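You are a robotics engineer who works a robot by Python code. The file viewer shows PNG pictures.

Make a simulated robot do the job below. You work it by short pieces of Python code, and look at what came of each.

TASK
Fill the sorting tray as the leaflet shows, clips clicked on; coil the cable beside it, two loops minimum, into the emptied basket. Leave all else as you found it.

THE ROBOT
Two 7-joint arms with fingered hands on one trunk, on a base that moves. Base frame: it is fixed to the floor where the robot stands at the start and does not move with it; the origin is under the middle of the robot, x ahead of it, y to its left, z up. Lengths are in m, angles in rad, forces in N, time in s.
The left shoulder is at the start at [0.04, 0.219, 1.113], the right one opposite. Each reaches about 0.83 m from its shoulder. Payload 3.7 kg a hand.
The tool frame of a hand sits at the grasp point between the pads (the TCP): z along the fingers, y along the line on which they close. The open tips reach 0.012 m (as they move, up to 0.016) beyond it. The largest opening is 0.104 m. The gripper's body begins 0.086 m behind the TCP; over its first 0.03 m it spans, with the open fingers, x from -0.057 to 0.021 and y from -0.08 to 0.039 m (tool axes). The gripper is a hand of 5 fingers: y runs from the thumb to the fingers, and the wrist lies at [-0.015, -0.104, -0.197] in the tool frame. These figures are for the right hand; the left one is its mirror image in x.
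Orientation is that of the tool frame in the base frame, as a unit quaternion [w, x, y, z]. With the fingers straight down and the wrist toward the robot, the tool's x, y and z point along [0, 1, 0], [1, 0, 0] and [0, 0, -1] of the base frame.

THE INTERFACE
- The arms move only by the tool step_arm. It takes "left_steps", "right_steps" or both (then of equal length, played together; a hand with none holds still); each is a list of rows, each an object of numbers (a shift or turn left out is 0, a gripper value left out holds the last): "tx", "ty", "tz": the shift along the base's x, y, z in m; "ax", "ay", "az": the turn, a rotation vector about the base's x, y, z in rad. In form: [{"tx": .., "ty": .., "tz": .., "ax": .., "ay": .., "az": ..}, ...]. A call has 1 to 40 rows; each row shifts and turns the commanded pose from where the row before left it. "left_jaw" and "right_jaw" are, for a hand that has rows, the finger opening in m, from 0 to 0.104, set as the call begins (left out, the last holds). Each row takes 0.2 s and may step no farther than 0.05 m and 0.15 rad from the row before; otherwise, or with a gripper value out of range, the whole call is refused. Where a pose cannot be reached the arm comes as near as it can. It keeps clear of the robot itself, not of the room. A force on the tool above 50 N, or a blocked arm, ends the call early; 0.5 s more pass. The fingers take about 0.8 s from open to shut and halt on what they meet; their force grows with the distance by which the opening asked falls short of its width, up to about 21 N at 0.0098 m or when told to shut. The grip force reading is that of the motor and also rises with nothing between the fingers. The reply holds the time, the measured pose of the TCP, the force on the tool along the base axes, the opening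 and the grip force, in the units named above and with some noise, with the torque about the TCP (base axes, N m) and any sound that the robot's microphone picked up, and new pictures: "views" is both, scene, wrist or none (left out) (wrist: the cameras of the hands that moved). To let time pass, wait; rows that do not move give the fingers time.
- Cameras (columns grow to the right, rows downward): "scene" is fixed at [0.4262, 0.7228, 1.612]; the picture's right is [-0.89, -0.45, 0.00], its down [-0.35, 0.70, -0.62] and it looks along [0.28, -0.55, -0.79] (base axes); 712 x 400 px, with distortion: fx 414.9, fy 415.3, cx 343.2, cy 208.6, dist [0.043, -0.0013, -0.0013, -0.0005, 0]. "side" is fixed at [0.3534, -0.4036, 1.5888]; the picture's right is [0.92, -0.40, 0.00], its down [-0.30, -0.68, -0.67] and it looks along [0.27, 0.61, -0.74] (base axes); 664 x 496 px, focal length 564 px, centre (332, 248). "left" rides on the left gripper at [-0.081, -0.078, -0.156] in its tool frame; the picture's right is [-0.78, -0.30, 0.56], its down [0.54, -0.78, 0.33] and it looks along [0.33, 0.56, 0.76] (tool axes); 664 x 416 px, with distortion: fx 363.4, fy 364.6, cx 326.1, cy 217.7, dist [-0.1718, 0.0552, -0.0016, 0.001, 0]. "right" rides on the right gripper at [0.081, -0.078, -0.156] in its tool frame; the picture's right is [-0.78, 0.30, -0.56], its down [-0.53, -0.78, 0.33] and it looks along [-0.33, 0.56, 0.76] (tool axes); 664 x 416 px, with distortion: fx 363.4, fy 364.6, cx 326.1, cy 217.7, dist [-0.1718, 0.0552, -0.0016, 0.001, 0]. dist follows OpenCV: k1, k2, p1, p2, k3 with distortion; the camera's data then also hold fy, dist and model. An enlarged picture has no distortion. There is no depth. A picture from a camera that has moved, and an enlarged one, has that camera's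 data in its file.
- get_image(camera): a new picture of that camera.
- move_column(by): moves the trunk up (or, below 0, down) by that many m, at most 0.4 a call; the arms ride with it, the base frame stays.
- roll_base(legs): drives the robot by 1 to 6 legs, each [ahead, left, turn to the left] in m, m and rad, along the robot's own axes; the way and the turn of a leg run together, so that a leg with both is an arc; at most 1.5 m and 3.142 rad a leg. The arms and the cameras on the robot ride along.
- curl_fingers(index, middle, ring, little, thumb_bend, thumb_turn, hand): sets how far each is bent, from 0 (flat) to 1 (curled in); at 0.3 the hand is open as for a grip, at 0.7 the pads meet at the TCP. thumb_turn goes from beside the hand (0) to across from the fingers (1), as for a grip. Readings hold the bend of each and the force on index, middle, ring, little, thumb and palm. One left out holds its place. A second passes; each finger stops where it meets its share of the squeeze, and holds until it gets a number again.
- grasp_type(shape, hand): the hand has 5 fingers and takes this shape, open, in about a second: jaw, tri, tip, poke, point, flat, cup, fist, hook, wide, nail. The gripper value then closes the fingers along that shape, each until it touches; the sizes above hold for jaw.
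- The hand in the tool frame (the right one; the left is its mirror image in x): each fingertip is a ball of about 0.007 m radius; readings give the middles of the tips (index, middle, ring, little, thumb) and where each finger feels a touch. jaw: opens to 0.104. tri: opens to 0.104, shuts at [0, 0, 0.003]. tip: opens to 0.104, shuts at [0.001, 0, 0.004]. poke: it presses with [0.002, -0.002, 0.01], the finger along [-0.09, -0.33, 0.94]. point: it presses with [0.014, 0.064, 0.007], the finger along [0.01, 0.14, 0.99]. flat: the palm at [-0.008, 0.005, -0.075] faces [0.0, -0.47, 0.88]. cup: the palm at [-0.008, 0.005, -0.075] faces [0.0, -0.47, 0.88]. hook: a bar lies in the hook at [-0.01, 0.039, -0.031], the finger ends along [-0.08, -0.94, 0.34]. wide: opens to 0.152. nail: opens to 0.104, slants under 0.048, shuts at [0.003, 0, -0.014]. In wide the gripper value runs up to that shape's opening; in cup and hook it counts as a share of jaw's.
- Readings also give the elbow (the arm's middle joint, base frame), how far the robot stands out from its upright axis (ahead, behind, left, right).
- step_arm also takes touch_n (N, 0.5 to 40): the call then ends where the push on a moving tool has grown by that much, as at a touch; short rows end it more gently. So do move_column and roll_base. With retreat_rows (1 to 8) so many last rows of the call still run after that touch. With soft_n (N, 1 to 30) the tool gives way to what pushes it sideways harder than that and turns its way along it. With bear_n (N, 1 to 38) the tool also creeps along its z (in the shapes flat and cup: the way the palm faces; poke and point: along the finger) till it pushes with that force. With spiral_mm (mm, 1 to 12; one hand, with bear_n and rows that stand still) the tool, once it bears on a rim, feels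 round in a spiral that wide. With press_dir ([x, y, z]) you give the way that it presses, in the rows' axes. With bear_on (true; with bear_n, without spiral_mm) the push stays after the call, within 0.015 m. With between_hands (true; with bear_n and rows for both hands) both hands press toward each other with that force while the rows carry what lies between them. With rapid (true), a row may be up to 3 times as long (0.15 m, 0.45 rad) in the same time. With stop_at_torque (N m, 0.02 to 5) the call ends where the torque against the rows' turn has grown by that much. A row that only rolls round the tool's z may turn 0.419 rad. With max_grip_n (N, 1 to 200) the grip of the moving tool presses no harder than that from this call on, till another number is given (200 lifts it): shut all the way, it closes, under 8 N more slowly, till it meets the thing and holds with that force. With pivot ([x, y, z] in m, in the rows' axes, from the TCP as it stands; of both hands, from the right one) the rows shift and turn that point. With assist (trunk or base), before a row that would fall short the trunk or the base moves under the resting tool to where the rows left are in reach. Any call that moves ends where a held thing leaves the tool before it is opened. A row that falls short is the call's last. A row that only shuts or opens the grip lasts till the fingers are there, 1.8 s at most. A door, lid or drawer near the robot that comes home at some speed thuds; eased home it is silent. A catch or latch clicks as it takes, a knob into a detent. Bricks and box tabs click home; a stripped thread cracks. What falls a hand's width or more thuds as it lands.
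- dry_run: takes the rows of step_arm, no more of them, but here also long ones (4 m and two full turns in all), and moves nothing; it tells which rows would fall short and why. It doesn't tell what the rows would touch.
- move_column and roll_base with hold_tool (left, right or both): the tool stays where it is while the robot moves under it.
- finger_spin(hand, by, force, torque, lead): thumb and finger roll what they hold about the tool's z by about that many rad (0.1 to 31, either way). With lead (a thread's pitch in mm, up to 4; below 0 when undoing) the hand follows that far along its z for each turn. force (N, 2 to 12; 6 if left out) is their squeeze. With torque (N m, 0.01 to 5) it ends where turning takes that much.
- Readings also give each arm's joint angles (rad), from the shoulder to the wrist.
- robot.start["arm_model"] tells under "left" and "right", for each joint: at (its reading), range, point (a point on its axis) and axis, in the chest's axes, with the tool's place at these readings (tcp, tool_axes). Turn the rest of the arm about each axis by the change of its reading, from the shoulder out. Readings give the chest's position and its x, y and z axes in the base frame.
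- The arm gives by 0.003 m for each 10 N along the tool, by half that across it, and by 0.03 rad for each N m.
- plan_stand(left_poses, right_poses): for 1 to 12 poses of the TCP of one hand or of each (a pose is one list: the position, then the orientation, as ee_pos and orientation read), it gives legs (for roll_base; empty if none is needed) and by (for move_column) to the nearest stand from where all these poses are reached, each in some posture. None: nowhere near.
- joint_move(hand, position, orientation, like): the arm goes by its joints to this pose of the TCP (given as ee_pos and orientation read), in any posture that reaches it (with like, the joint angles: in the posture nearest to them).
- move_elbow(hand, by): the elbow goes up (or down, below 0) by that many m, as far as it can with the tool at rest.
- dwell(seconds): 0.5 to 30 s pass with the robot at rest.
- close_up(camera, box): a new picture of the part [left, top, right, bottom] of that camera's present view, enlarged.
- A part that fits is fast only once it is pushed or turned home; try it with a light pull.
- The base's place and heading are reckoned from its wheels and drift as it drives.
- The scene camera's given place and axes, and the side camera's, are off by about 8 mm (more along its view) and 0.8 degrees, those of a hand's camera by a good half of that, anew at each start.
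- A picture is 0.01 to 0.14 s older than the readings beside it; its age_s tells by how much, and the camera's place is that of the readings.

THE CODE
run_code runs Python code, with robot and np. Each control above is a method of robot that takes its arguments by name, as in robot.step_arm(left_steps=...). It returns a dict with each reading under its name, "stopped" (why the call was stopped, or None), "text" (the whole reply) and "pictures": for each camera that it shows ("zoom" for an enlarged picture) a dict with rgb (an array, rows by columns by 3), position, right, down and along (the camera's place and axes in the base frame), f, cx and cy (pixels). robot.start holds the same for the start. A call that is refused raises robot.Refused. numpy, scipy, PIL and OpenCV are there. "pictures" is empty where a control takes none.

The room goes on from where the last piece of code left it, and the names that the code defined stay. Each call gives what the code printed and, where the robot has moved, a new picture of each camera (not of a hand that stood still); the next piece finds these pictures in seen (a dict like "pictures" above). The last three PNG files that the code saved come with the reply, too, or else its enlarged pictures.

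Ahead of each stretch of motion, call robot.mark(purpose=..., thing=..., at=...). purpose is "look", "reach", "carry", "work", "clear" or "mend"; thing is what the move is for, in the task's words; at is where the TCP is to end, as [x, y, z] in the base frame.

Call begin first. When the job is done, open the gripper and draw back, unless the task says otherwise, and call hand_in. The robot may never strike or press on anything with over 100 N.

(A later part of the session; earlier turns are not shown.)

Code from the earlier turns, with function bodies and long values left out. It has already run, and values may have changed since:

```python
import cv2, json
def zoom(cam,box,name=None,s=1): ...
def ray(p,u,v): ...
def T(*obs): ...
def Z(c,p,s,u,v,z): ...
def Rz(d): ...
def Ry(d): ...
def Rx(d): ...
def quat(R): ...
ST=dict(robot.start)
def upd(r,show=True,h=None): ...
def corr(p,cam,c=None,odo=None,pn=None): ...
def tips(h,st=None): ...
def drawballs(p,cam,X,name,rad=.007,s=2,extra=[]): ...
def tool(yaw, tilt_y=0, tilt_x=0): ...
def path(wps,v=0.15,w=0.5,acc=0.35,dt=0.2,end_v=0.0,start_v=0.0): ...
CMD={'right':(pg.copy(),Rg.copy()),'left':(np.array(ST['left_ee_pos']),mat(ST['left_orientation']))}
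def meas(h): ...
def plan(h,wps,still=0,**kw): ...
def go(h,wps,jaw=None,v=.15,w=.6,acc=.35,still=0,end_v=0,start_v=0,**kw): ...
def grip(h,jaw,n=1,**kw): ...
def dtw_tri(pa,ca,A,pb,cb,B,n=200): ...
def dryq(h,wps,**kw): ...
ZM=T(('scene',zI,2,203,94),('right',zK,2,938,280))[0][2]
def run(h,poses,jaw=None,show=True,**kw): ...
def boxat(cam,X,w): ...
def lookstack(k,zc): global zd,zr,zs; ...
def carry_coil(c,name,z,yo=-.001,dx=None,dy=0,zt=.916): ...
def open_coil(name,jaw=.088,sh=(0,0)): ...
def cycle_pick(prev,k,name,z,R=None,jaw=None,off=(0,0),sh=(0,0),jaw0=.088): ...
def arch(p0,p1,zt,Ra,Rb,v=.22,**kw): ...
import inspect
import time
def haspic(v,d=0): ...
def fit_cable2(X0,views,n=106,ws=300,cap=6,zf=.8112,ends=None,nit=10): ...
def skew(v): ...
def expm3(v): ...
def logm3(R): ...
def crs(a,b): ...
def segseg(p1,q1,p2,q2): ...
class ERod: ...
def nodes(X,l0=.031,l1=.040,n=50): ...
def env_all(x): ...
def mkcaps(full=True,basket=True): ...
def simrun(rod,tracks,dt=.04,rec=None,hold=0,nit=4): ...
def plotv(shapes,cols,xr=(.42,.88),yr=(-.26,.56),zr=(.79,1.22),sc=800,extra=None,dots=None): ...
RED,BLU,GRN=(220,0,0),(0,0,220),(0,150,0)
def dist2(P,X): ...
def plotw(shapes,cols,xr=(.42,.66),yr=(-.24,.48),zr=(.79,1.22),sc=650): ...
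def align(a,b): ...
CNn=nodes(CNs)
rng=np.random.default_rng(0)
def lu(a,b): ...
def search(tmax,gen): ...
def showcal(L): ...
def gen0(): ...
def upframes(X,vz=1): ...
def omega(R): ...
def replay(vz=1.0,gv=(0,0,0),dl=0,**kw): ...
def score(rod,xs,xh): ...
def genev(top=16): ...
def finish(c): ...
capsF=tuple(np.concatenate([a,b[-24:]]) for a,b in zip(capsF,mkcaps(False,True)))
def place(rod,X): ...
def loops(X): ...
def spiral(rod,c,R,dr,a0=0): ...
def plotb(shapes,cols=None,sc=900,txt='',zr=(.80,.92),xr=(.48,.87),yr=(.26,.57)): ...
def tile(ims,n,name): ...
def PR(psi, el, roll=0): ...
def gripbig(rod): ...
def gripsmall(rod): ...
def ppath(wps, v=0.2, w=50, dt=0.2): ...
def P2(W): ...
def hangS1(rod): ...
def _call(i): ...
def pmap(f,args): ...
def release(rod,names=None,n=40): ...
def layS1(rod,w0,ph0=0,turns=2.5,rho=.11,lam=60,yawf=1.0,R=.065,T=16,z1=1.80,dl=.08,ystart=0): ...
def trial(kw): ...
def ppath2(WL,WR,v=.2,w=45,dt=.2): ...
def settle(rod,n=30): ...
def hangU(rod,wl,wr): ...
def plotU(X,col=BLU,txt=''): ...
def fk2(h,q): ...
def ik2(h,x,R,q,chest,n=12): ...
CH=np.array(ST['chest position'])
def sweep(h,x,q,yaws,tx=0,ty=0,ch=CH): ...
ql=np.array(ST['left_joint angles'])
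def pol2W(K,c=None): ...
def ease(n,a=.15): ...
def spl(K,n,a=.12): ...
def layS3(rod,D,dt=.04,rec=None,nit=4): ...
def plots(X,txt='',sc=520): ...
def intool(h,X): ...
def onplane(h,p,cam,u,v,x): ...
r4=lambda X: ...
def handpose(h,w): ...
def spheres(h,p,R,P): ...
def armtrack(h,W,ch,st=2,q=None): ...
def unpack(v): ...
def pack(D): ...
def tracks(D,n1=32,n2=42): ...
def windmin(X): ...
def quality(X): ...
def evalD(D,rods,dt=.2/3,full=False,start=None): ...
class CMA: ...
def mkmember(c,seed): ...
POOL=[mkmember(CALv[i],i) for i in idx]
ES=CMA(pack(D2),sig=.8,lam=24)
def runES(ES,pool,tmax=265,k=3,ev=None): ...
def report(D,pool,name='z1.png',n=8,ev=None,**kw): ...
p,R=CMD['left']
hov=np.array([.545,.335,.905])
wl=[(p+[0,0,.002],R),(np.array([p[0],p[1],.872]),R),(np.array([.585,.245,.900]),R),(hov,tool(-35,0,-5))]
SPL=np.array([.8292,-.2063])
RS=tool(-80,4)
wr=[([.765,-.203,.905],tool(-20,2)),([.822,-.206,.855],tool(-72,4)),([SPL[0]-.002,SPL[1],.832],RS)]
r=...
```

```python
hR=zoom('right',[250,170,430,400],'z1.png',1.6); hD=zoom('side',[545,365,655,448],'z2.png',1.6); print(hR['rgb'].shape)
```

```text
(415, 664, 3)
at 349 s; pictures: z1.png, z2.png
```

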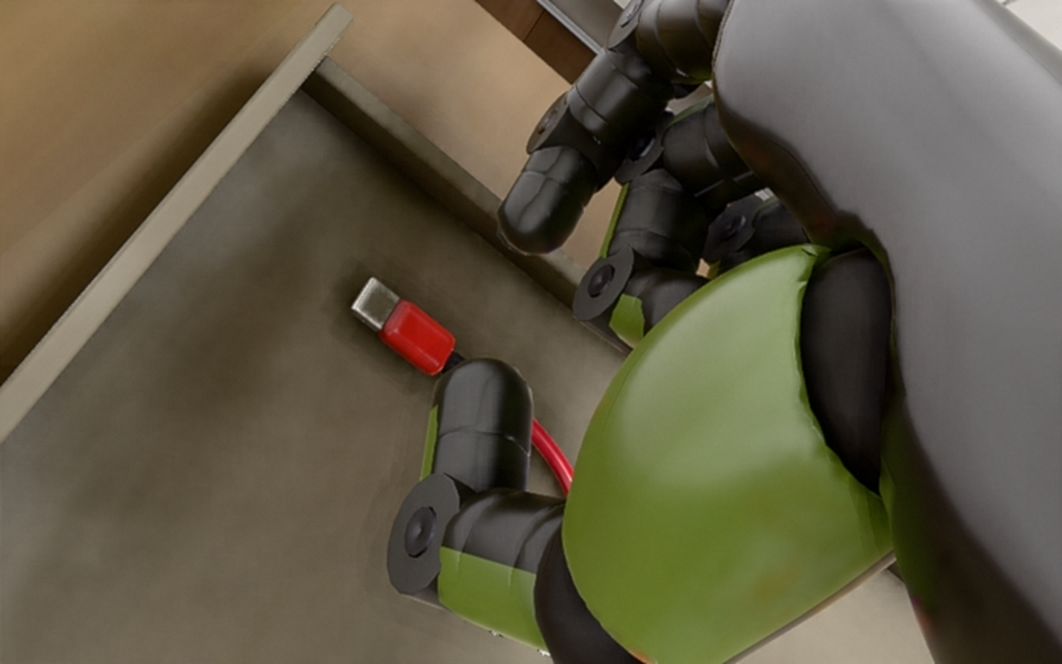

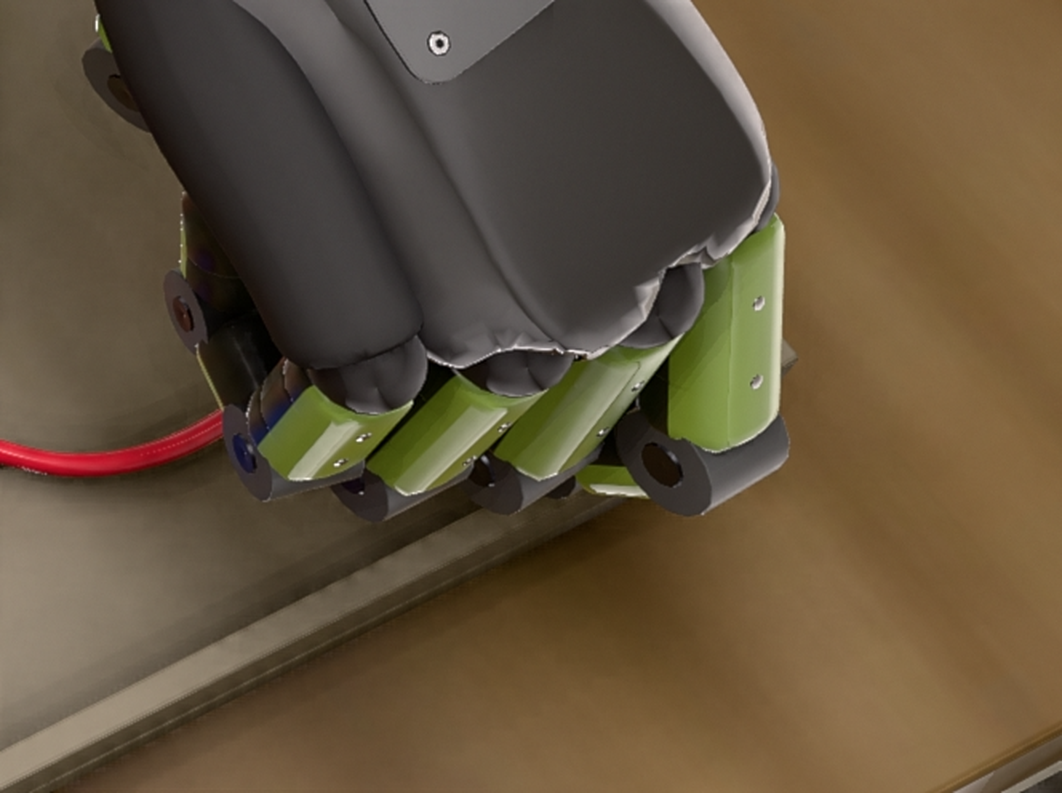

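```python
for n,uv,x in (('DIP',(547,124),.0125),('PIP',(628,12),.0145),('thIP',(420,531),.0125),('midDIP',(602,280),-.0005),('midPIP',(640,148),-.0005)): print(n,np.round(onplane('right',hR,'right',*uv,x),4))
print('PIP side',np.round(onplane('right',hD,'side',662,465,-.0055),4))
for n,uv,z in (('body mid',(420,337),.8141),('shell tip mid',(361,292),.8124),('wall foot',(400,178),ZM),('wall top in',(400,148),.818),('wall top out',(412,137),.818)): print(n,r4(Z('right',hR,1.6,*uv,z)))
print(r4(tips('right')[[0,4]]))
```

```text
DIP [ 0.0125  0.0315 -0.0211]
PIP [ 0.0145  0.0467 -0.0397]
thIP [ 0.0125 -0.0406 -0.0259]
midDIP [-0.0005  0.0043 -0.0316]
midPIP [-0.0005  0.0307 -0.0318]
PIP side [-0.0055  0.047  -0.0423]
body mid [ 0.8313 -0.208   0.8141]
shell tip mid [ 0.8455 -0.2085  0.8124]
wall foot [ 0.8516 -0.2357  0.8095]
wall top in [ 0.8565 -0.2358  0.818 ]
wall top out [ 0.8559 -0.2398  0.818 ]
[[ 0.8317 -0.225   0.8446]
 [ 0.825  -0.189   0.8479]]
at 349 s; pictures: none, as the robot has not moved
```

```python
RS=tool(-80,4,-4); pin=np.array([.0026,.0008,-.014]); tg=np.array([.8305,-.2062,.8205])-RS@pin; print(tg)
print(dryq('right',[(tg,RS),(tg-[0,0,.006],RS)]))
robot.mark(purpose='reach',thing="loose cable's small plug",at=list(map(float,tg-[0,0,.004])))
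r=go('right',[(tg+[0,0,.01],RS),(tg,RS)],jaw=.019,v=.06,acc=.15); print(r4(tips('right')[[0,4]]))
zr=zoom('right',[250,190,430,400]); drawballs(zr,'right',tips('right')[[0,4]],'z1.png',s=1.6)
```

```text
[ 0.8289 -0.2067  0.8063]
every row is in reach
right t 350.0 pos [0.8294, -0.2058, 0.8065] rpy [  3.9  -4.1 -80.4] F [-0.6, -0.3, -0.5] M [0.02, 0.0, 0.0] gap 0.0182 g 0.1 [0.0, 0.0, 0.0, 0.1, 0.1, 0.0] q [ 1.41  0.4  -1.69  0.7   0.88 -1.42  1.86]
  | right joints allow a turn about the tool's z of: [0.175, -1.396]
   err mm [0.5 0.9 0.2] deg [-0.15  0.07 -0.1 ]
[[ 0.8339 -0.2206  0.8206]
 [ 0.8273 -0.187   0.8194]]
at 350 s; pictures: scene, right, side, z1.png
```

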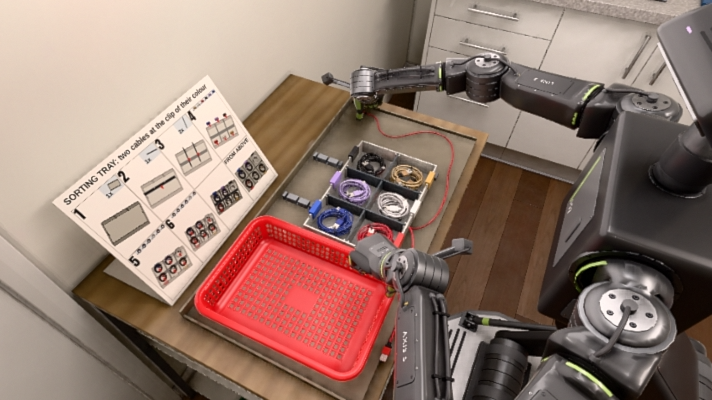

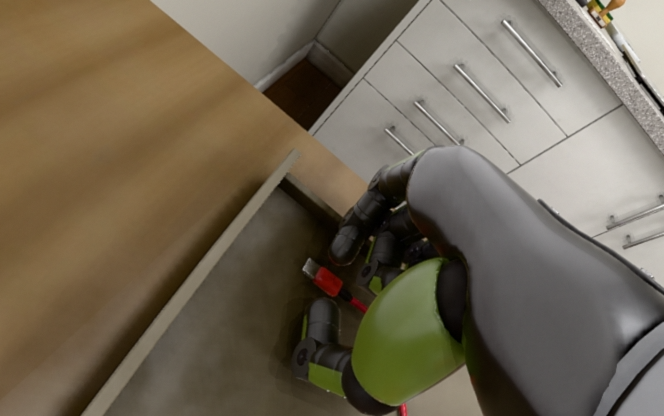

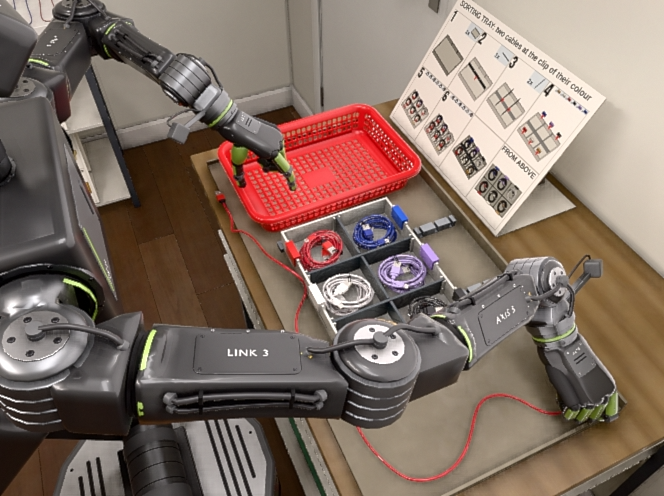

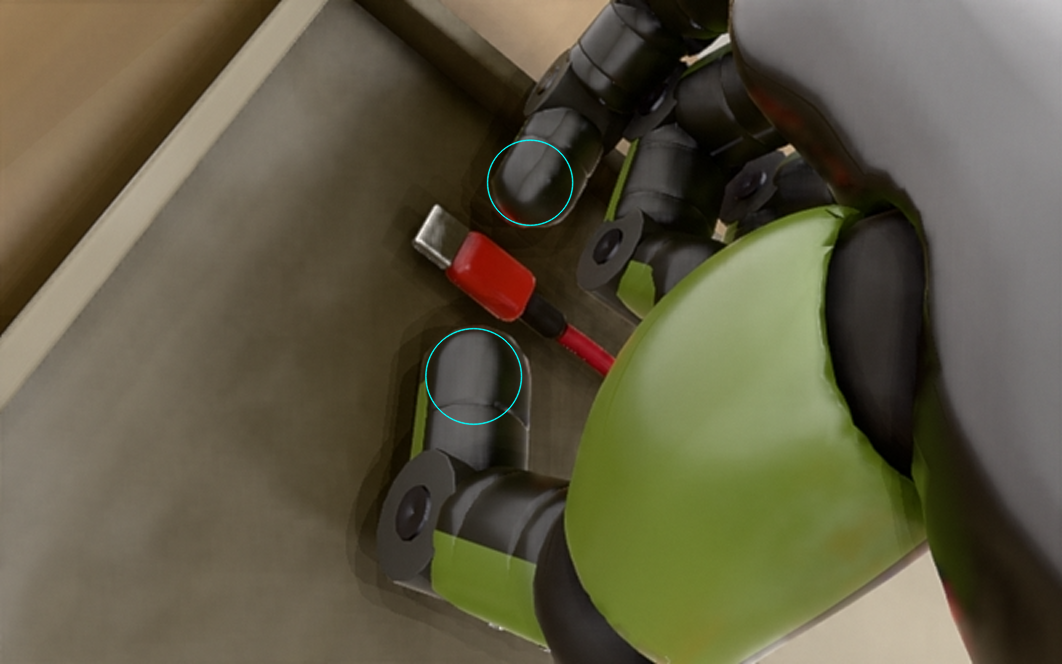

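```python
print(r4(Z('right',zr,1.6,492,273,.8141)))
r=grip('right',None,n=2,bear_n=3); print(r4(tips('right')[[0,4]]),ST.get('right_touch'))
if not r['stopped']:
    r=grip('right',0.0,n=4,bear_n=3,max_grip_n=5); print(r4(tips('right')[[0,4]]),ST['right_fingertips'],ST.get('right_touch'))
zr=zoom('right',[270,230,400,311]); drawballs(zr,'right',tips('right')[[0,4]],'z1.png',s=1.6)
```

```text
[ 0.8302 -0.2065  0.8141]
right t 350.5 pos [0.8308, -0.2057, 0.8064] rpy [  4.   -4.  -80.4] F [-0.4, -0.4, 2.4] M [-0.1, 0.0, 0.0] gap 0.0188 g 0.1 [3.2, 0.0, 0.1, 0.1, 0.0, 0.0] q [ 1.4   0.4  -1.69  0.69  0.88 -1.42  1.86]
  | right joints allow a turn about the tool's z of: [0.175, -1.396]
   err mm [1.9 1.  0.1] deg [-0.03 -0.03 -0.1 ]
[[ 0.8352 -0.2205  0.8205]
 [ 0.8286 -0.1869  0.8193]] [[-0.0002, 0.0331, -0.0133], None, None, None, None]
right t 352.9 pos [0.8304, -0.2049, 0.8031] rpy [  4.   -3.9 -80.4] F [-0.9, 0.0, 2.0] M [0.02, -0.01, -0.01] gap 0.0045 g 5.2 [4.4, 0.1, 0.0, 0.0, 4.9, 0.1] q [ 1.4   0.4  -1.68  0.68  0.88 -1.42  1.86]
  | right joints allow a turn about the tool's z of: [0.175, -1.396]
   err mm [ 1.2  1.9 -0. ] deg [ 0.09 -0.02 -0.09]
[[ 0.8341 -0.2099  0.817 ]
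 [ 0.8291 -0.191   0.8171]] [[0.0038, 0.0065, -0.0133], [-0.0076, -0.0032, -0.0566], [-0.0254, -0.0064, -0.0639], [-0.0367, -0.0059, -0.0688], [0.0021, -0.0129, -0.0148]] [[-0.0001, 0.0019, -0.0095], None, None, None, [0.0005, -0.0072, -0.0085]]
at 353 s; pictures: scene, right, side, z1.png
```

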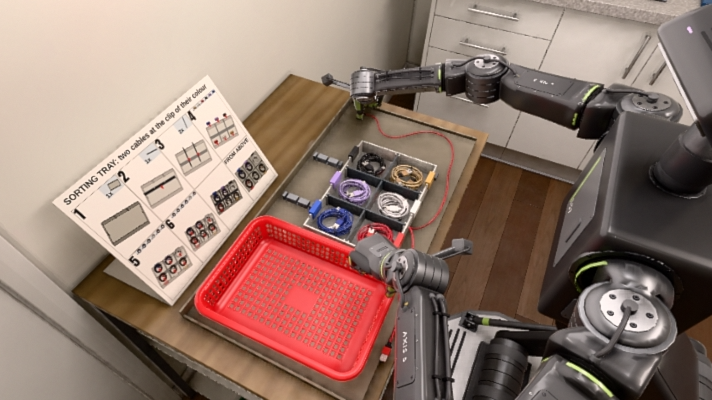

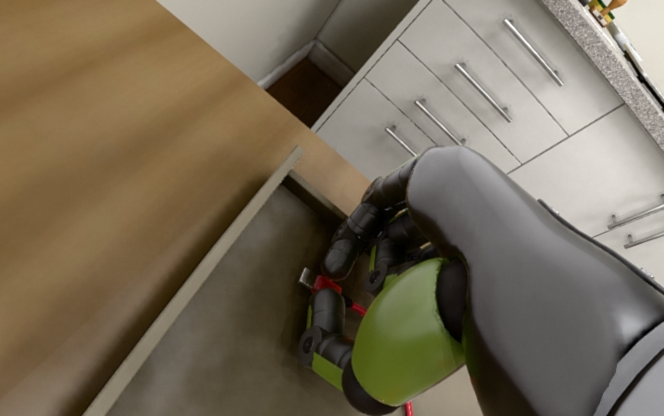

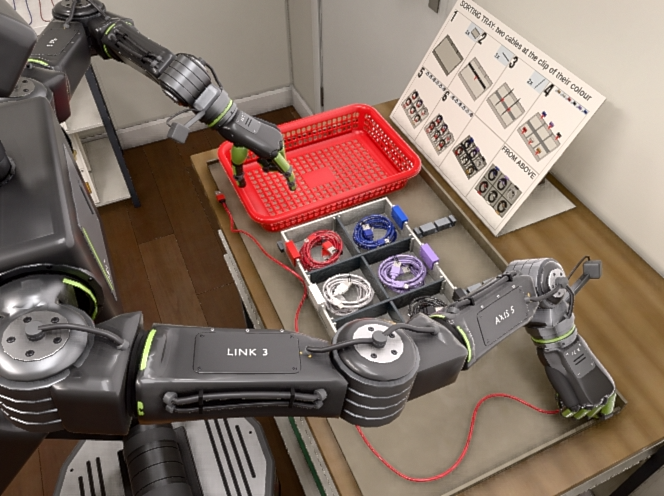

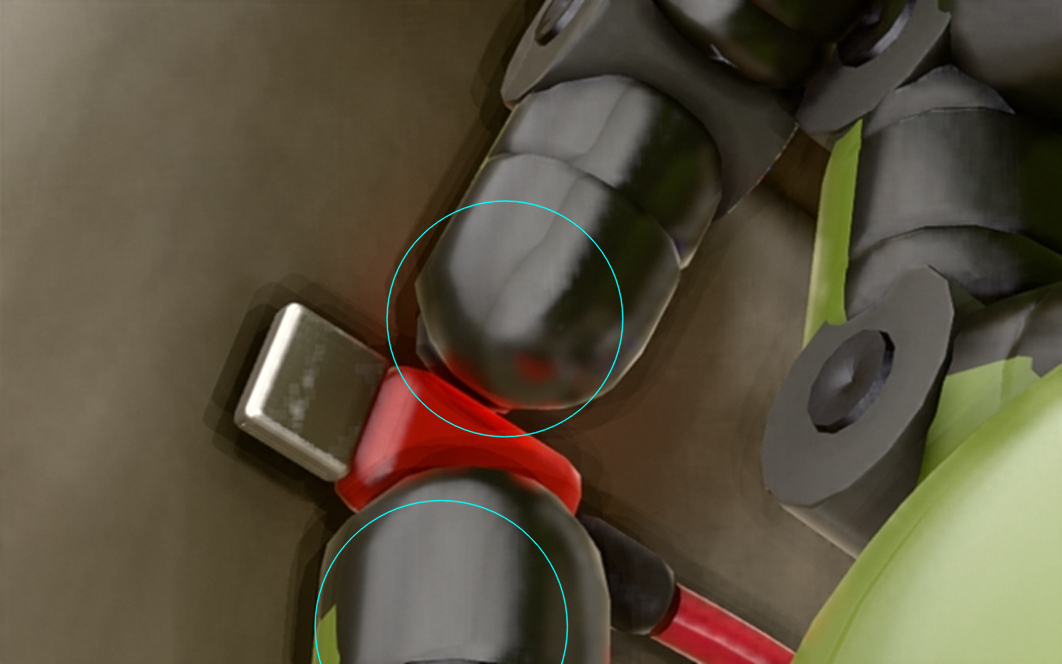

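```python
p,R=CMD['right']; robot.mark(purpose='carry',thing='loose cable',at=[float(p[0]),float(p[1]),.84])
r=run('right',[(p+[0,0,z],R) for z in (0,.004,.011,.019,.027,.034,.038)]); print(ST['right_fingertips'],ST.get('right_touch'))
zr=zoom('right',[270,230,400,311]); drawballs(zr,'right',tips('right')[[0,4]],'z1.png',s=1.6)
zs=zoom('scene',boxat('scene',[.80,-.2,.84],70),'z2.png',1.4)
```

```text
right t 354.6 pos [0.8299, -0.2062, 0.8397] rpy [  3.9  -4.  -80.4] F [-0.5, 0.0, -0.1] M [0.02, -0.01, 0.02] gap 0.003 g 4.8 [4.1, 0.1, 0.1, 0.0, 4.3, 0.0] q [ 1.46  0.44 -1.66  0.76  0.88 -1.49  1.84]
  | right joints allow a turn about the tool's z of: [0.175, -2.269]
   err mm [ 0.7  0.6 -1.4] deg [-0.04  0.08 -0.1 ]
[[0.0042, 0.0077, -0.012], [-0.0076, -0.0032, -0.0566], [-0.0245, -0.005, -0.0638], [-0.0367, -0.0059, -0.0688], [0.0023, -0.0128, -0.0149]] [[0.0, 0.0023, -0.0078], None, None, None, [-0.0014, -0.0076, -0.0068]]
at 355 s; pictures: scene, right, side, z1.png, z2.png
```

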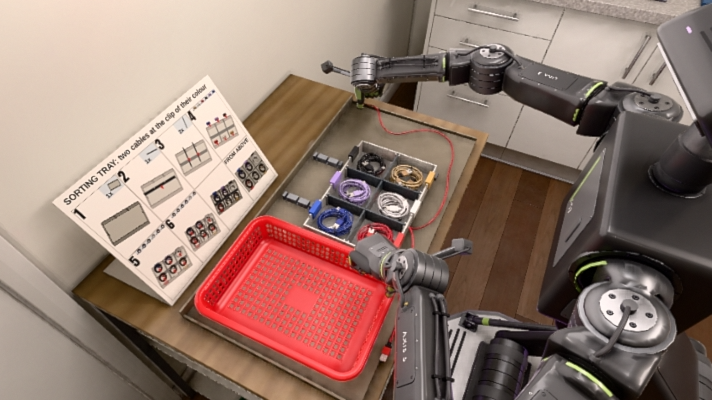

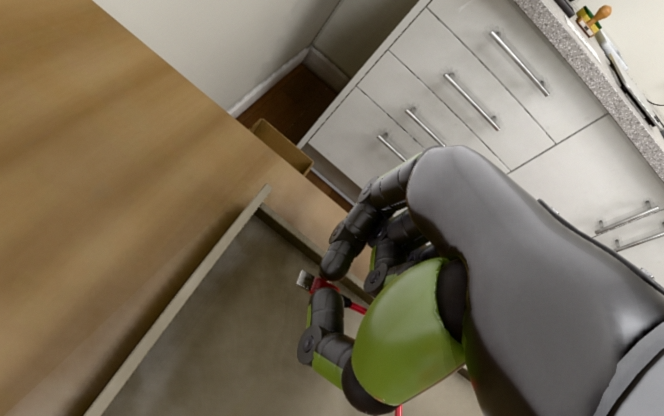

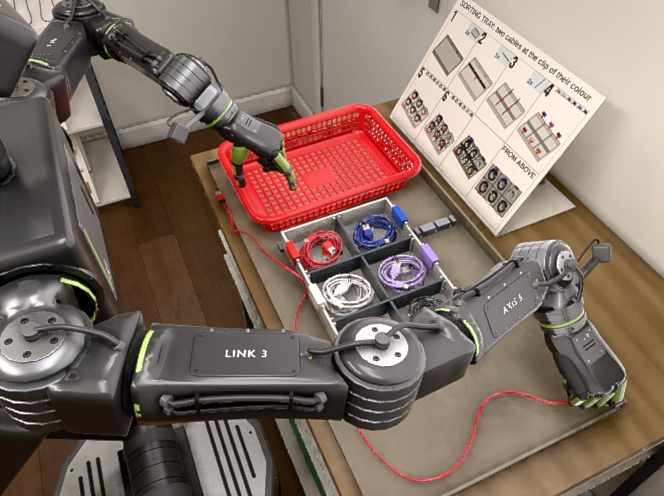

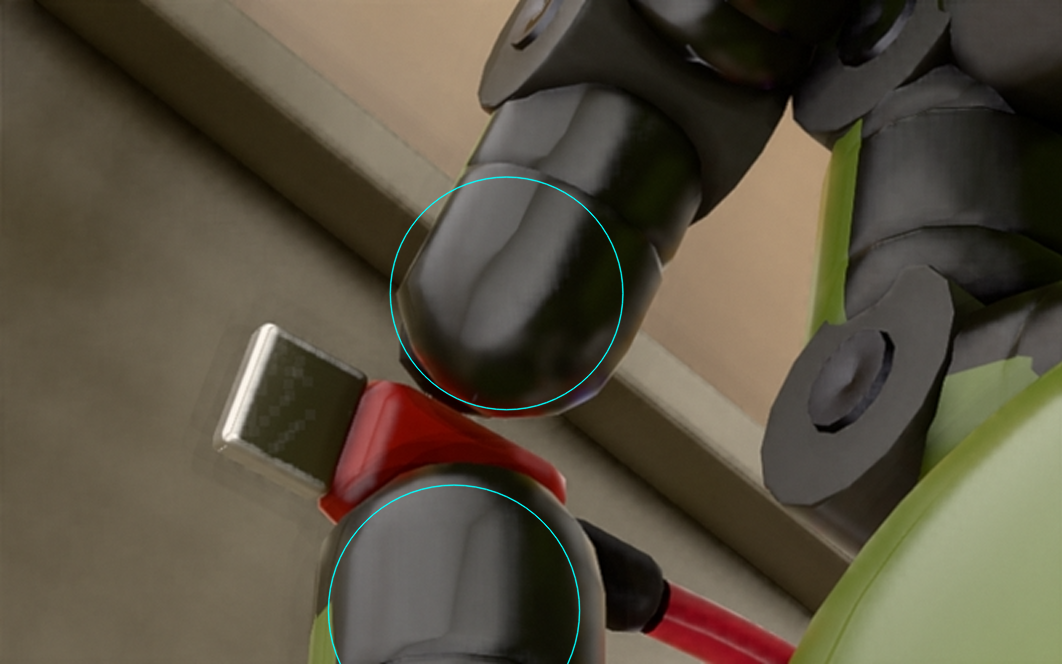

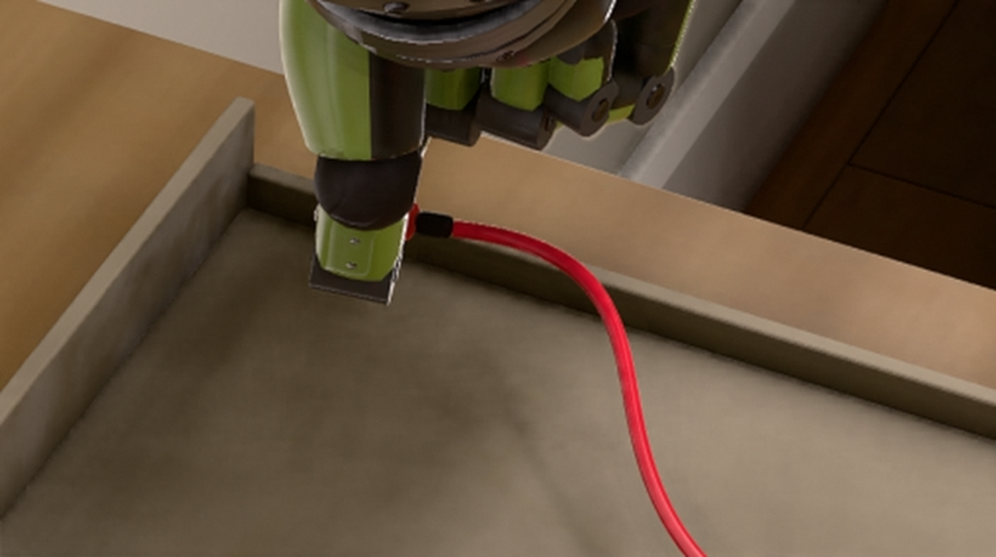

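```python
GP0=zr; p,R=CMD['right']; RT0=[meas('right')]
robot.mark(purpose='carry',thing='loose cable',at=[float(p[0]),float(p[1]),float(p[2]+.10)])
r=robot.move_column(by=.10,hold_tool='left'); upd(r,h='right'); print(r['text'][:300]); print(ST['left_ee_pos'],ST['chest position'],ST['trunk travel left (down, up)'],ST.get('right_touch'))
CMD['right']=meas('right'); CMD['left']=meas('left')
zr=zoom('right',[270,230,400,311]); drawballs(zr,'right',tips('right')[[0,4]],'z1.png',s=1.6)
K1S=zoom('scene',boxat('scene',[.68,-.17,.86],170),'z2.png',1.4); K1D=zoom('side',[330,300,664,496],'z3.png',1.4)
```

```text
right t 356.8 pos [0.8297, -0.2066, 0.9404] rpy [  3.9  -4.  -80.4] F [-0.7, 0.5, 0.1] M [-0.01, -0.04, 0.02] gap 0.0028 g 5.5 [4.2, 0.0, 0.0, 0.1, 4.4, 0.0] q [ 1.47  0.44 -1.67  0.76  0.89 -1.49  1.84]
clock: 356.8
left_ee_pos: [0.5464, 0.3347, 0.9056]
left_orientation: [0.038, 0.885, 0.463, 0.021]
left_force: [1.1, 0.3, 0.8]
left_moment: [0.02, 0.01, 0.01]
left_finger_gap: 0.081
left_grasp_force: 0.1
left_shape: tip
left_bend: [0.39, 0.93, 0.95, 0.96, 0.39, 0.99]
left_finger forces: [0.0, 0.0, 0.
[0.5464, 0.3347, 0.9056] [0.1707, 0.1685, 1.2111] [-0.45, 0.021] [[0.0004, 0.0018, -0.0077], None, None, None, [-0.0014, -0.0074, -0.0068]]
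at 357 s; pictures: scene, right, side, z1.png, z2.png, z3.png
```

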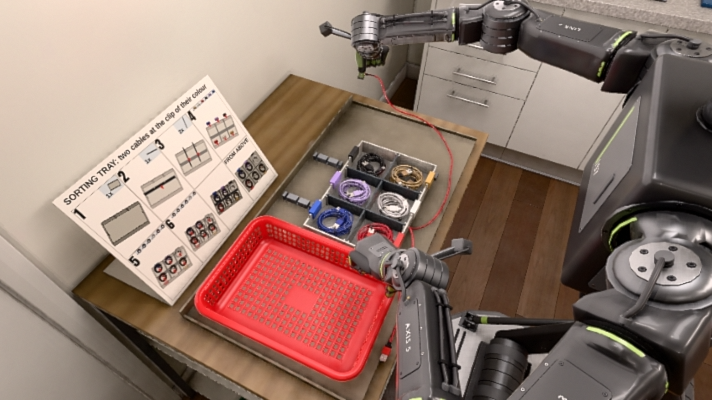

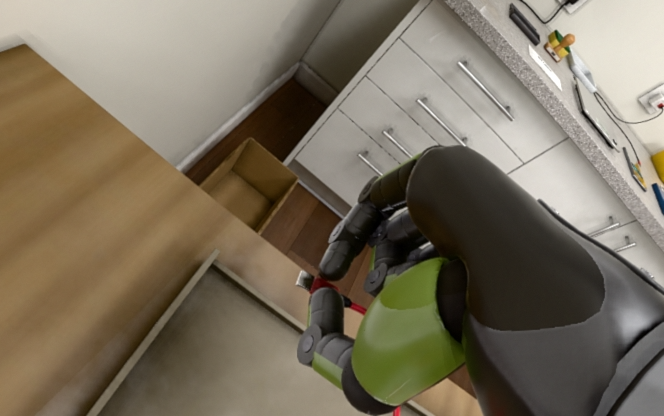

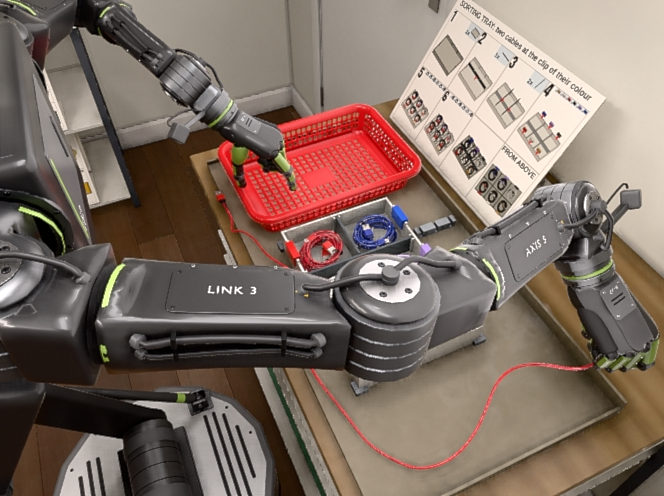

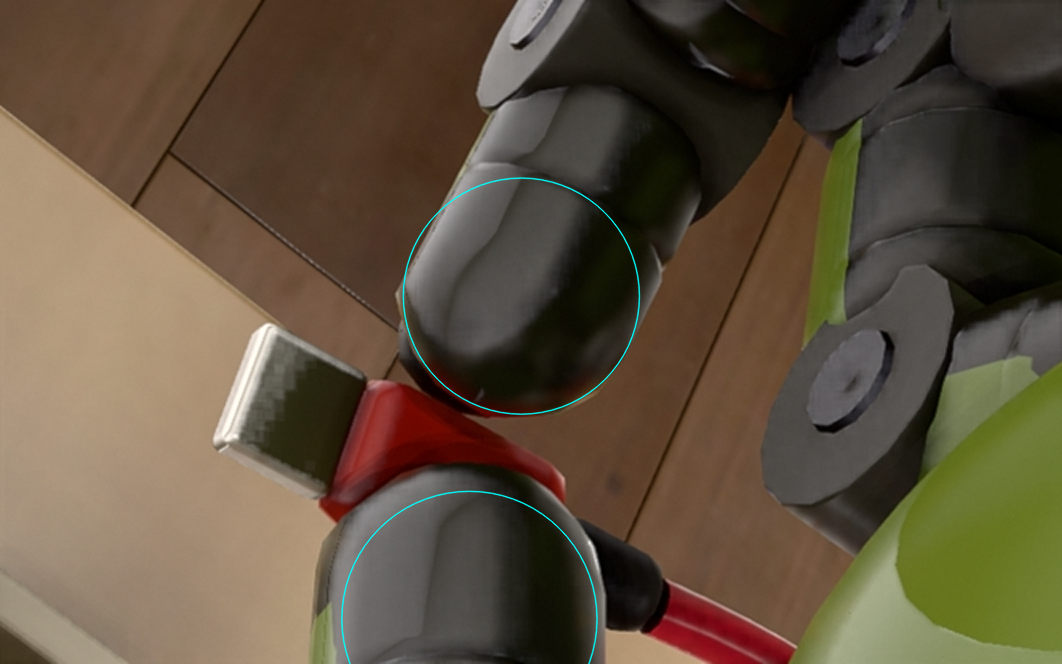

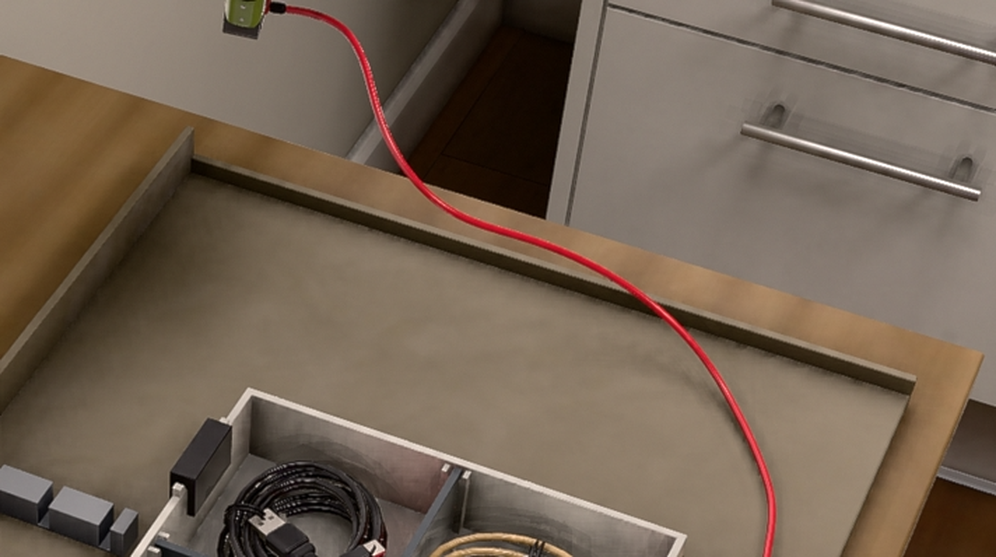

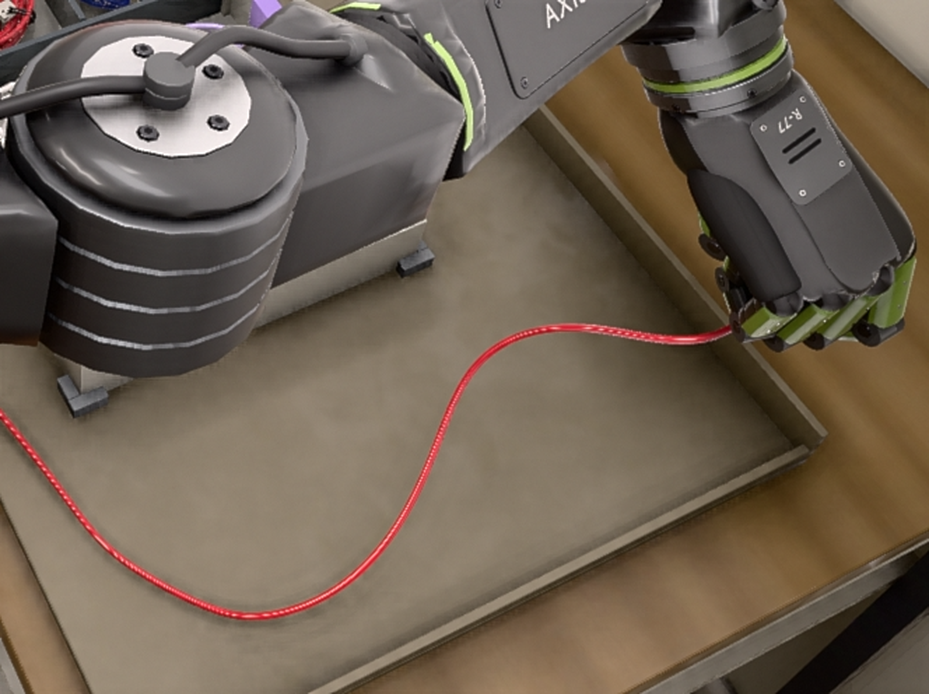

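```python
pR,RR=meas('right')
def tooltri(h,p,cam,uv,z):
    o,d=ray(corr(p,cam),uv[0]/1.6,uv[1]/1.6); P,R=meas(h); o=R.T@(o-P); d=R.T@d; return o+d*(z-o[2])/d[2]
for n,uv in (('shell tip',(243,384)),('shell base',(345,437)),('relief end',(656,607)),('cord',(760,660))): print(n,r4(tooltri('right',zr,'right',uv,-.0075)))
X,e=T(('scene',K1S,1.4,287,9),('right',zr,1.6,656,607)); print('relief end',r4(intool('right',X)),e)
trS=np.array([(287,9),(325,19),(352,38),(368,75),(382,125),(410,175),(455,213),(520,237),(590,265),(660,312),(715,372),(752,440),(770,495),(768,555)])/1.4
trD=np.array([(728,333),(690,340),(640,337),(580,328),(525,334),(485,355),(455,400),(432,460),(405,520),(360,573),(305,605),(250,616),(190,600),(125,562),(80,520),(45,472),(2,415)])/1.4
R_,e_=dtw_tri(K1S,'scene',trS,K1D,'side',trD); print(np.round(R_[::12],3),np.round(e_[::12]*1000,1))
K1,Lk=fit_cable2(R_[::6],[('scene',K1S,1),('side',K1D,1)],n=46,ws=250,cap=6); print(Lk,np.round(K1[::3],3))
```

```text
shell tip [ 0.0169 -0.0043 -0.0075]
shell base [ 0.0097 -0.0039 -0.0075]
relief end [-0.0137 -0.0028 -0.0075]
cord [-0.022  -0.0022 -0.0075]
relief end [-0.0133 -0.0032 -0.0077] [0.00039505389944880767, 0.00039505389944886915]
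[[ 0.81  -0.206  0.942]
 [ 0.792 -0.207  0.945]
 [ 0.771 -0.195  0.94 ]
 [ 0.756 -0.177  0.93 ]
 [ 0.741 -0.164  0.92 ]
 [ 0.722 -0.156  0.909]
 [ 0.703 -0.159  0.898]
 [ 0.684 -0.172  0.886]
 [ 0.665 -0.187  0.873]
 [ 0.645 -0.2    0.859]
 [ 0.625 -0.207  0.847]
 [ 0.604 -0.207  0.836]
 [ 0.584 -0.203  0.825]
 [ 0.564 -0.193  0.816]
 [ 0.546 -0.173  0.812]
 [ 0.53  -0.149  0.81 ]
 [ 0.518 -0.12   0.81 ]] [7.2 0.3 0.3 0.3 0.5 0.4 0.3 0.2 0.4 0.2 0.1 0.4 0.2 0.2 0.3 0.1 0.1]
0.4166151253259141 [[ 0.81  -0.207  0.945]
 [ 0.783 -0.203  0.944]
 [ 0.763 -0.186  0.936]
 [ 0.746 -0.168  0.924]
 [ 0.724 -0.157  0.91 ]
 [ 0.701 -0.161  0.896]
 [ 0.68  -0.174  0.884]
 [ 0.661 -0.19   0.871]
 [ 0.64  -0.201  0.857]
 [ 0.617 -0.208  0.843]
 [ 0.593 -0.206  0.83 ]
 [ 0.57  -0.196  0.818]
 [ 0.55  -0.178  0.812]
 [ 0.533 -0.156  0.811]
 [ 0.521 -0.131  0.811]
 [ 0.515 -0.104  0.813]]
at 357 s; pictures: none, as the robot has not moved
```

```python
PLR=np.array([0,-.0036,-.0076]); 
def plugR(p,R,yaw=-2.5,pitch=0,roll=0): return p+R@PLR, R@Rz(yaw)@Ry(pitch)@Rx(roll)@tool(-90).T@PR(0,0)
def liftsim(rod,pitch=0,roll=0):
    p0,Ra=gripsmall(rod); p1,Rb=plugR(*RT0[0],pitch=pitch,roll=roll); p2,_=plugR(pR,RR)
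    simrun(rod,{'R':path([(p0,Ra),(p1,Rb)],v=.05)}); simrun(rod,{'R':path([(p1,Rb),(p2,Rb)],v=.1)},hold=12); return rod
def t1(a):
    k=dict(a); pi,ro=k.pop('pitch'),k.pop('roll'); rod=ERod(CNn,env=env_all,caps=capsF,**k)
    liftsim(rod,pi,ro); return np.sqrt((dist2(K1[3:38],rod.x)**2).mean())*1000,rod.x
A=[dict(Lg=L_,ky=ky,gj=gj,mu=1.0,hard=.05,pitch=0,roll=0,pw=(.1,.3)) for L_ in (.08,.095,.11,.13,.15) for ky in (3,6,12,40) for gj in (.3,.7,1.3)]
o=pmap(t1,A); S_=np.array([a[0] for a in o]).reshape(5,4,3); print(np.round(S_,1).reshape(5,-1))
b=np.argsort(S_.ravel())[:3]
def plotx(shapes,cols,xr=(.48,.87),yr=(-.26,0),zr=(.79,.98),sc=1500):
    W=int((xr[1]-xr[0])*sc); H1=int((yr[1]-yr[0])*sc); H2=int((zr[1]-zr[0])*sc); im=np.full((H1+H2,W,3),255,np.uint8)
    for X,col in zip(shapes,cols):
        for uv in (np.stack([(X[:,0]-xr[0])*sc,(yr[1]-X[:,1])*sc],1),np.stack([(X[:,0]-xr[0])*sc,H1+(zr[1]-X[:,2])*sc],1)): cv2.polylines(im,[np.round(uv*16).astype(np.int32)],False,col,1,cv2.LINE_AA,4)
    return im
tile([plotx([K1,o[i][1],CNn],[RED,BLU,(190,)*3],sc=1300) for i in b],3,'z1.png'); print([A[i] for i in b])
```

```text
[[42.7 42.4 42.4 38.4 36.8 36.4 35.  32.1 30.6 34.9 31.1 29.2]
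 [37.6 36.9 36.9 31.6 28.9 27.9 28.3 24.3 22.6 28.3 24.3 22.6]
 [30.7 29.6 29.6 24.6 21.7 20.7 22.1 18.4 17.  22.1 18.4 17. ]
 [21.7 20.  19.7 15.9 14.  13.5 15.6 12.7 11.7 15.6 12.7 11.7]
 [16.1 14.6 14.2 11.3  9.5  9.1 11.3  9.5  9.1 11.3  9.5  9.1]]
[{'Lg': 0.15, 'ky': 40, 'gj': 1.3, 'mu': 1.0, 'hard': 0.05, 'pitch': 0, 'roll': 0, 'pw': (0.1, 0.3)}, {'Lg': 0.15, 'ky': 12, 'gj': 1.3, 'mu': 1.0, 'hard': 0.05, 'pitch': 0, 'roll': 0, 'pw': (0.1, 0.3)}, {'Lg': 0.15, 'ky': 6, 'gj': 1.3, 'mu': 1.0, 'hard': 0.05, 'pitch': 0, 'roll': 0, 'pw': (0.1, 0.3)}]
at 357 s; pictures: z1.png
```

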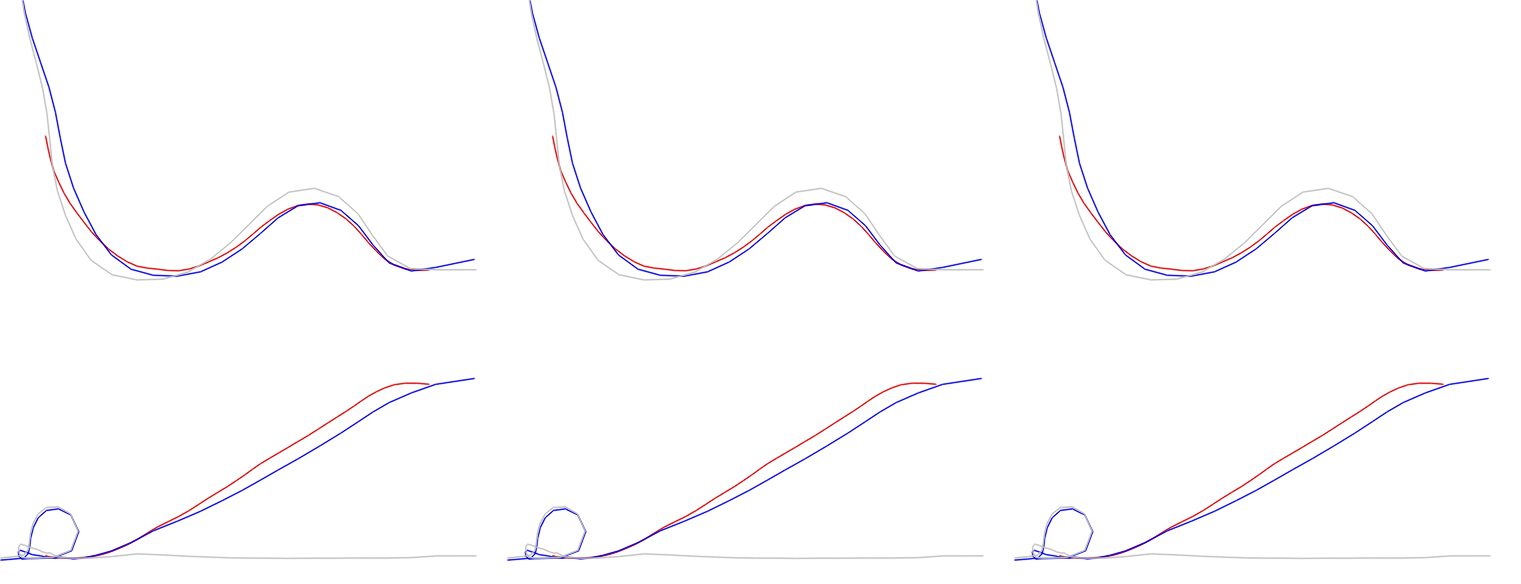

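```python
src_=inspect.getsource(ERod.step).replace('Kg=.3*I3','Kg=3.*I3').replace('min(.3,gg[\'swivel\']/(abs(er@y)+1e-9))-.3','min(3.,gg[\'swivel\']/(abs(er@y)+1e-9))-3.').replace("gg['swivel']/.3","gg['swivel']/3.").replace('np.clip(Tn,0,.06)','np.clip(Tn,0,.08)')
import textwrap; STEPSRC=textwrap.dedent(src_); exec(STEPSRC); ERod.step=step
CN2=CNn.copy(); CN2[2:20,2]=.8113
def t1(a):
    k=dict(a); pi,ro=k.pop('pitch'),k.pop('roll'); rod=ERod(CN2,env=env_all,caps=capsF,**k)
    liftsim(rod,pi,ro); return np.sqrt((dist2(K1[2:44],rod.x)**2).mean())*1000,rod.x
R1=[]
def g1(top):
    if top is None: return dict(Lg=lu(.11,.3),ky=lu(1,40),gj=lu(.2,2),ty=lu(2,100),mu=rng.uniform(.5,1.3),hard=lu(.01,.4),pitch=rng.uniform(-8,12),roll=rng.uniform(-10,10),pw=(.1,.3))
    k=dict(R1[rng.integers(top)][1])
    for a,lo,hi in (('Lg',.1,.35),('ky',.5,60),('gj',.1,2.5),('ty',1,200),('mu',.4,1.5),('hard',.01,.5)): k[a]=float(np.clip(k[a]*np.exp(rng.normal()*.1*np.log(hi/lo)),lo,hi))
    k['pitch']=float(np.clip(k['pitch']+rng.normal()*2,-10,12)); k['roll']=float(np.clip(k['roll']+rng.normal()*3,-15,15)); return k
t0=time.time()
for g in range(12):
    A=[g1(None if g<3 else 25) for i in range(100)]; R1+=[(o[0],a,o[1]) for a,o in zip(A,pmap(t1,A))]; R1.sort(key=lambda c:c[0])
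    if time.time()-t0>200: break
for c in R1[:10]+R1[10:200:20]: print(round(c[0],2),{a:round(b,3) for a,b in c[1].items() if a!='pw'},'My',round(c[1]['Lg']**3*c[1]['ky'],3))
tile([plotx([K1,c[2],CNn],[RED,BLU,(190,)*3],sc=1300) for c in R1[:3]],3,'z1.png')
```

```text
2.7 {'Lg': 0.13, 'ky': 42.913, 'gj': 2.331, 'ty': 200.0, 'mu': 1.369, 'hard': 0.02, 'pitch': -10.0, 'roll': 9.907} My 0.095
2.7 {'Lg': 0.13, 'ky': 60.0, 'gj': 1.606, 'ty': 109.166, 'mu': 1.491, 'hard': 0.497, 'pitch': -9.704, 'roll': 11.598} My 0.132
2.8 {'Lg': 0.135, 'ky': 10.424, 'gj': 2.5, 'ty': 40.031, 'mu': 1.5, 'hard': 0.027, 'pitch': -10.0, 'roll': 8.25} My 0.025
2.81 {'Lg': 0.131, 'ky': 51.465, 'gj': 1.954, 'ty': 51.859, 'mu': 1.437, 'hard': 0.04, 'pitch': -10.0, 'roll': 7.31} My 0.115
2.85 {'Lg': 0.129, 'ky': 39.636, 'gj': 2.02, 'ty': 169.267, 'mu': 1.5, 'hard': 0.245, 'pitch': -10.0, 'roll': 14.607} My 0.084
2.85 {'Lg': 0.132, 'ky': 26.495, 'gj': 1.025, 'ty': 129.545, 'mu': 1.5, 'hard': 0.391, 'pitch': -10.0, 'roll': 10.258} My 0.061
2.86 {'Lg': 0.131, 'ky': 37.707, 'gj': 2.485, 'ty': 117.693, 'mu': 1.433, 'hard': 0.019, 'pitch': -9.282, 'roll': 8.254} My 0.085
2.86 {'Lg': 0.134, 'ky': 60.0, 'gj': 2.5, 'ty': 200.0, 'mu': 1.5, 'hard': 0.306, 'pitch': -10.0, 'roll': 11.132} My 0.146
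2.9 {'Lg': 0.134, 'ky': 49.403, 'gj': 2.094, 'ty': 182.501, 'mu': 1.5, 'hard': 0.356, 'pitch': -8.785, 'roll': 12.629} My 0.119
2.95 {'Lg': 0.136, 'ky': 28.256, 'gj': 2.263, 'ty': 72.272, 'mu': 1.5, 'hard': 0.041, 'pitch': -10.0, 'roll': 5.971} My 0.071
2.97 {'Lg': 0.131, 'ky': 60.0, 'gj': 0.875, 'ty': 65.05, 'mu': 1.5, 'hard': 0.149, 'pitch': -10.0, 'roll': 10.305} My 0.134
3.26 {'Lg': 0.13, 'ky': 49.189, 'gj': 1.691, 'ty': 200.0, 'mu': 1.298, 'hard': 0.407, 'pitch': -8.267, 'roll': 15.0} My 0.108
3.54 {'Lg': 0.134, 'ky': 60.0, 'gj': 1.635, 'ty': 200.0, 'mu': 1.5, 'hard': 0.5, 'pitch': -10.0, 'roll': 15.0} My 0.144
3.68 {'Lg': 0.142, 'ky': 60.0, 'gj': 2.313, 'ty': 147.602, 'mu': 1.5, 'hard': 0.031, 'pitch': -8.195, 'roll': 3.305} My 0.172
3.92 {'Lg': 0.145, 'ky': 12.211, 'gj': 2.158, 'ty': 11.702, 'mu': 1.5, 'hard': 0.243, 'pitch': -5.763, 'roll': 5.269} My 0.037
4.02 {'Lg': 0.135, 'ky': 23.115, 'gj': 2.107, 'ty': 9.091, 'mu': 1.405, 'hard': 0.242, 'pitch': -8.189, 'roll': 1.254} My 0.057
4.17 {'Lg': 0.143, 'ky': 45.003, 'gj': 2.044, 'ty': 43.639, 'mu': 1.182, 'hard': 0.014, 'pitch': -9.139, 'roll': 6.723} My 0.132
4.29 {'Lg': 0.15, 'ky': 17.687, 'gj': 1.53, 'ty': 118.898, 'mu': 1.5, 'hard': 0.044, 'pitch': -5.451, 'roll': 5.301} My 0.06
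4.47 {'Lg': 0.148, 'ky': 33.511, 'gj': 2.34, 'ty': 91.074, 'mu': 1.5, 'hard': 0.029, 'pitch': -7.257, 'roll': 0.885} My 0.11
4.6 {'Lg': 0.143, 'ky': 29.142, 'gj': 2.367, 'ty': 5.705, 'mu': 1.179, 'hard': 0.144, 'pitch': -6.163, 'roll': 15.0} My 0.086
at 357 s; pictures: z1.png
```

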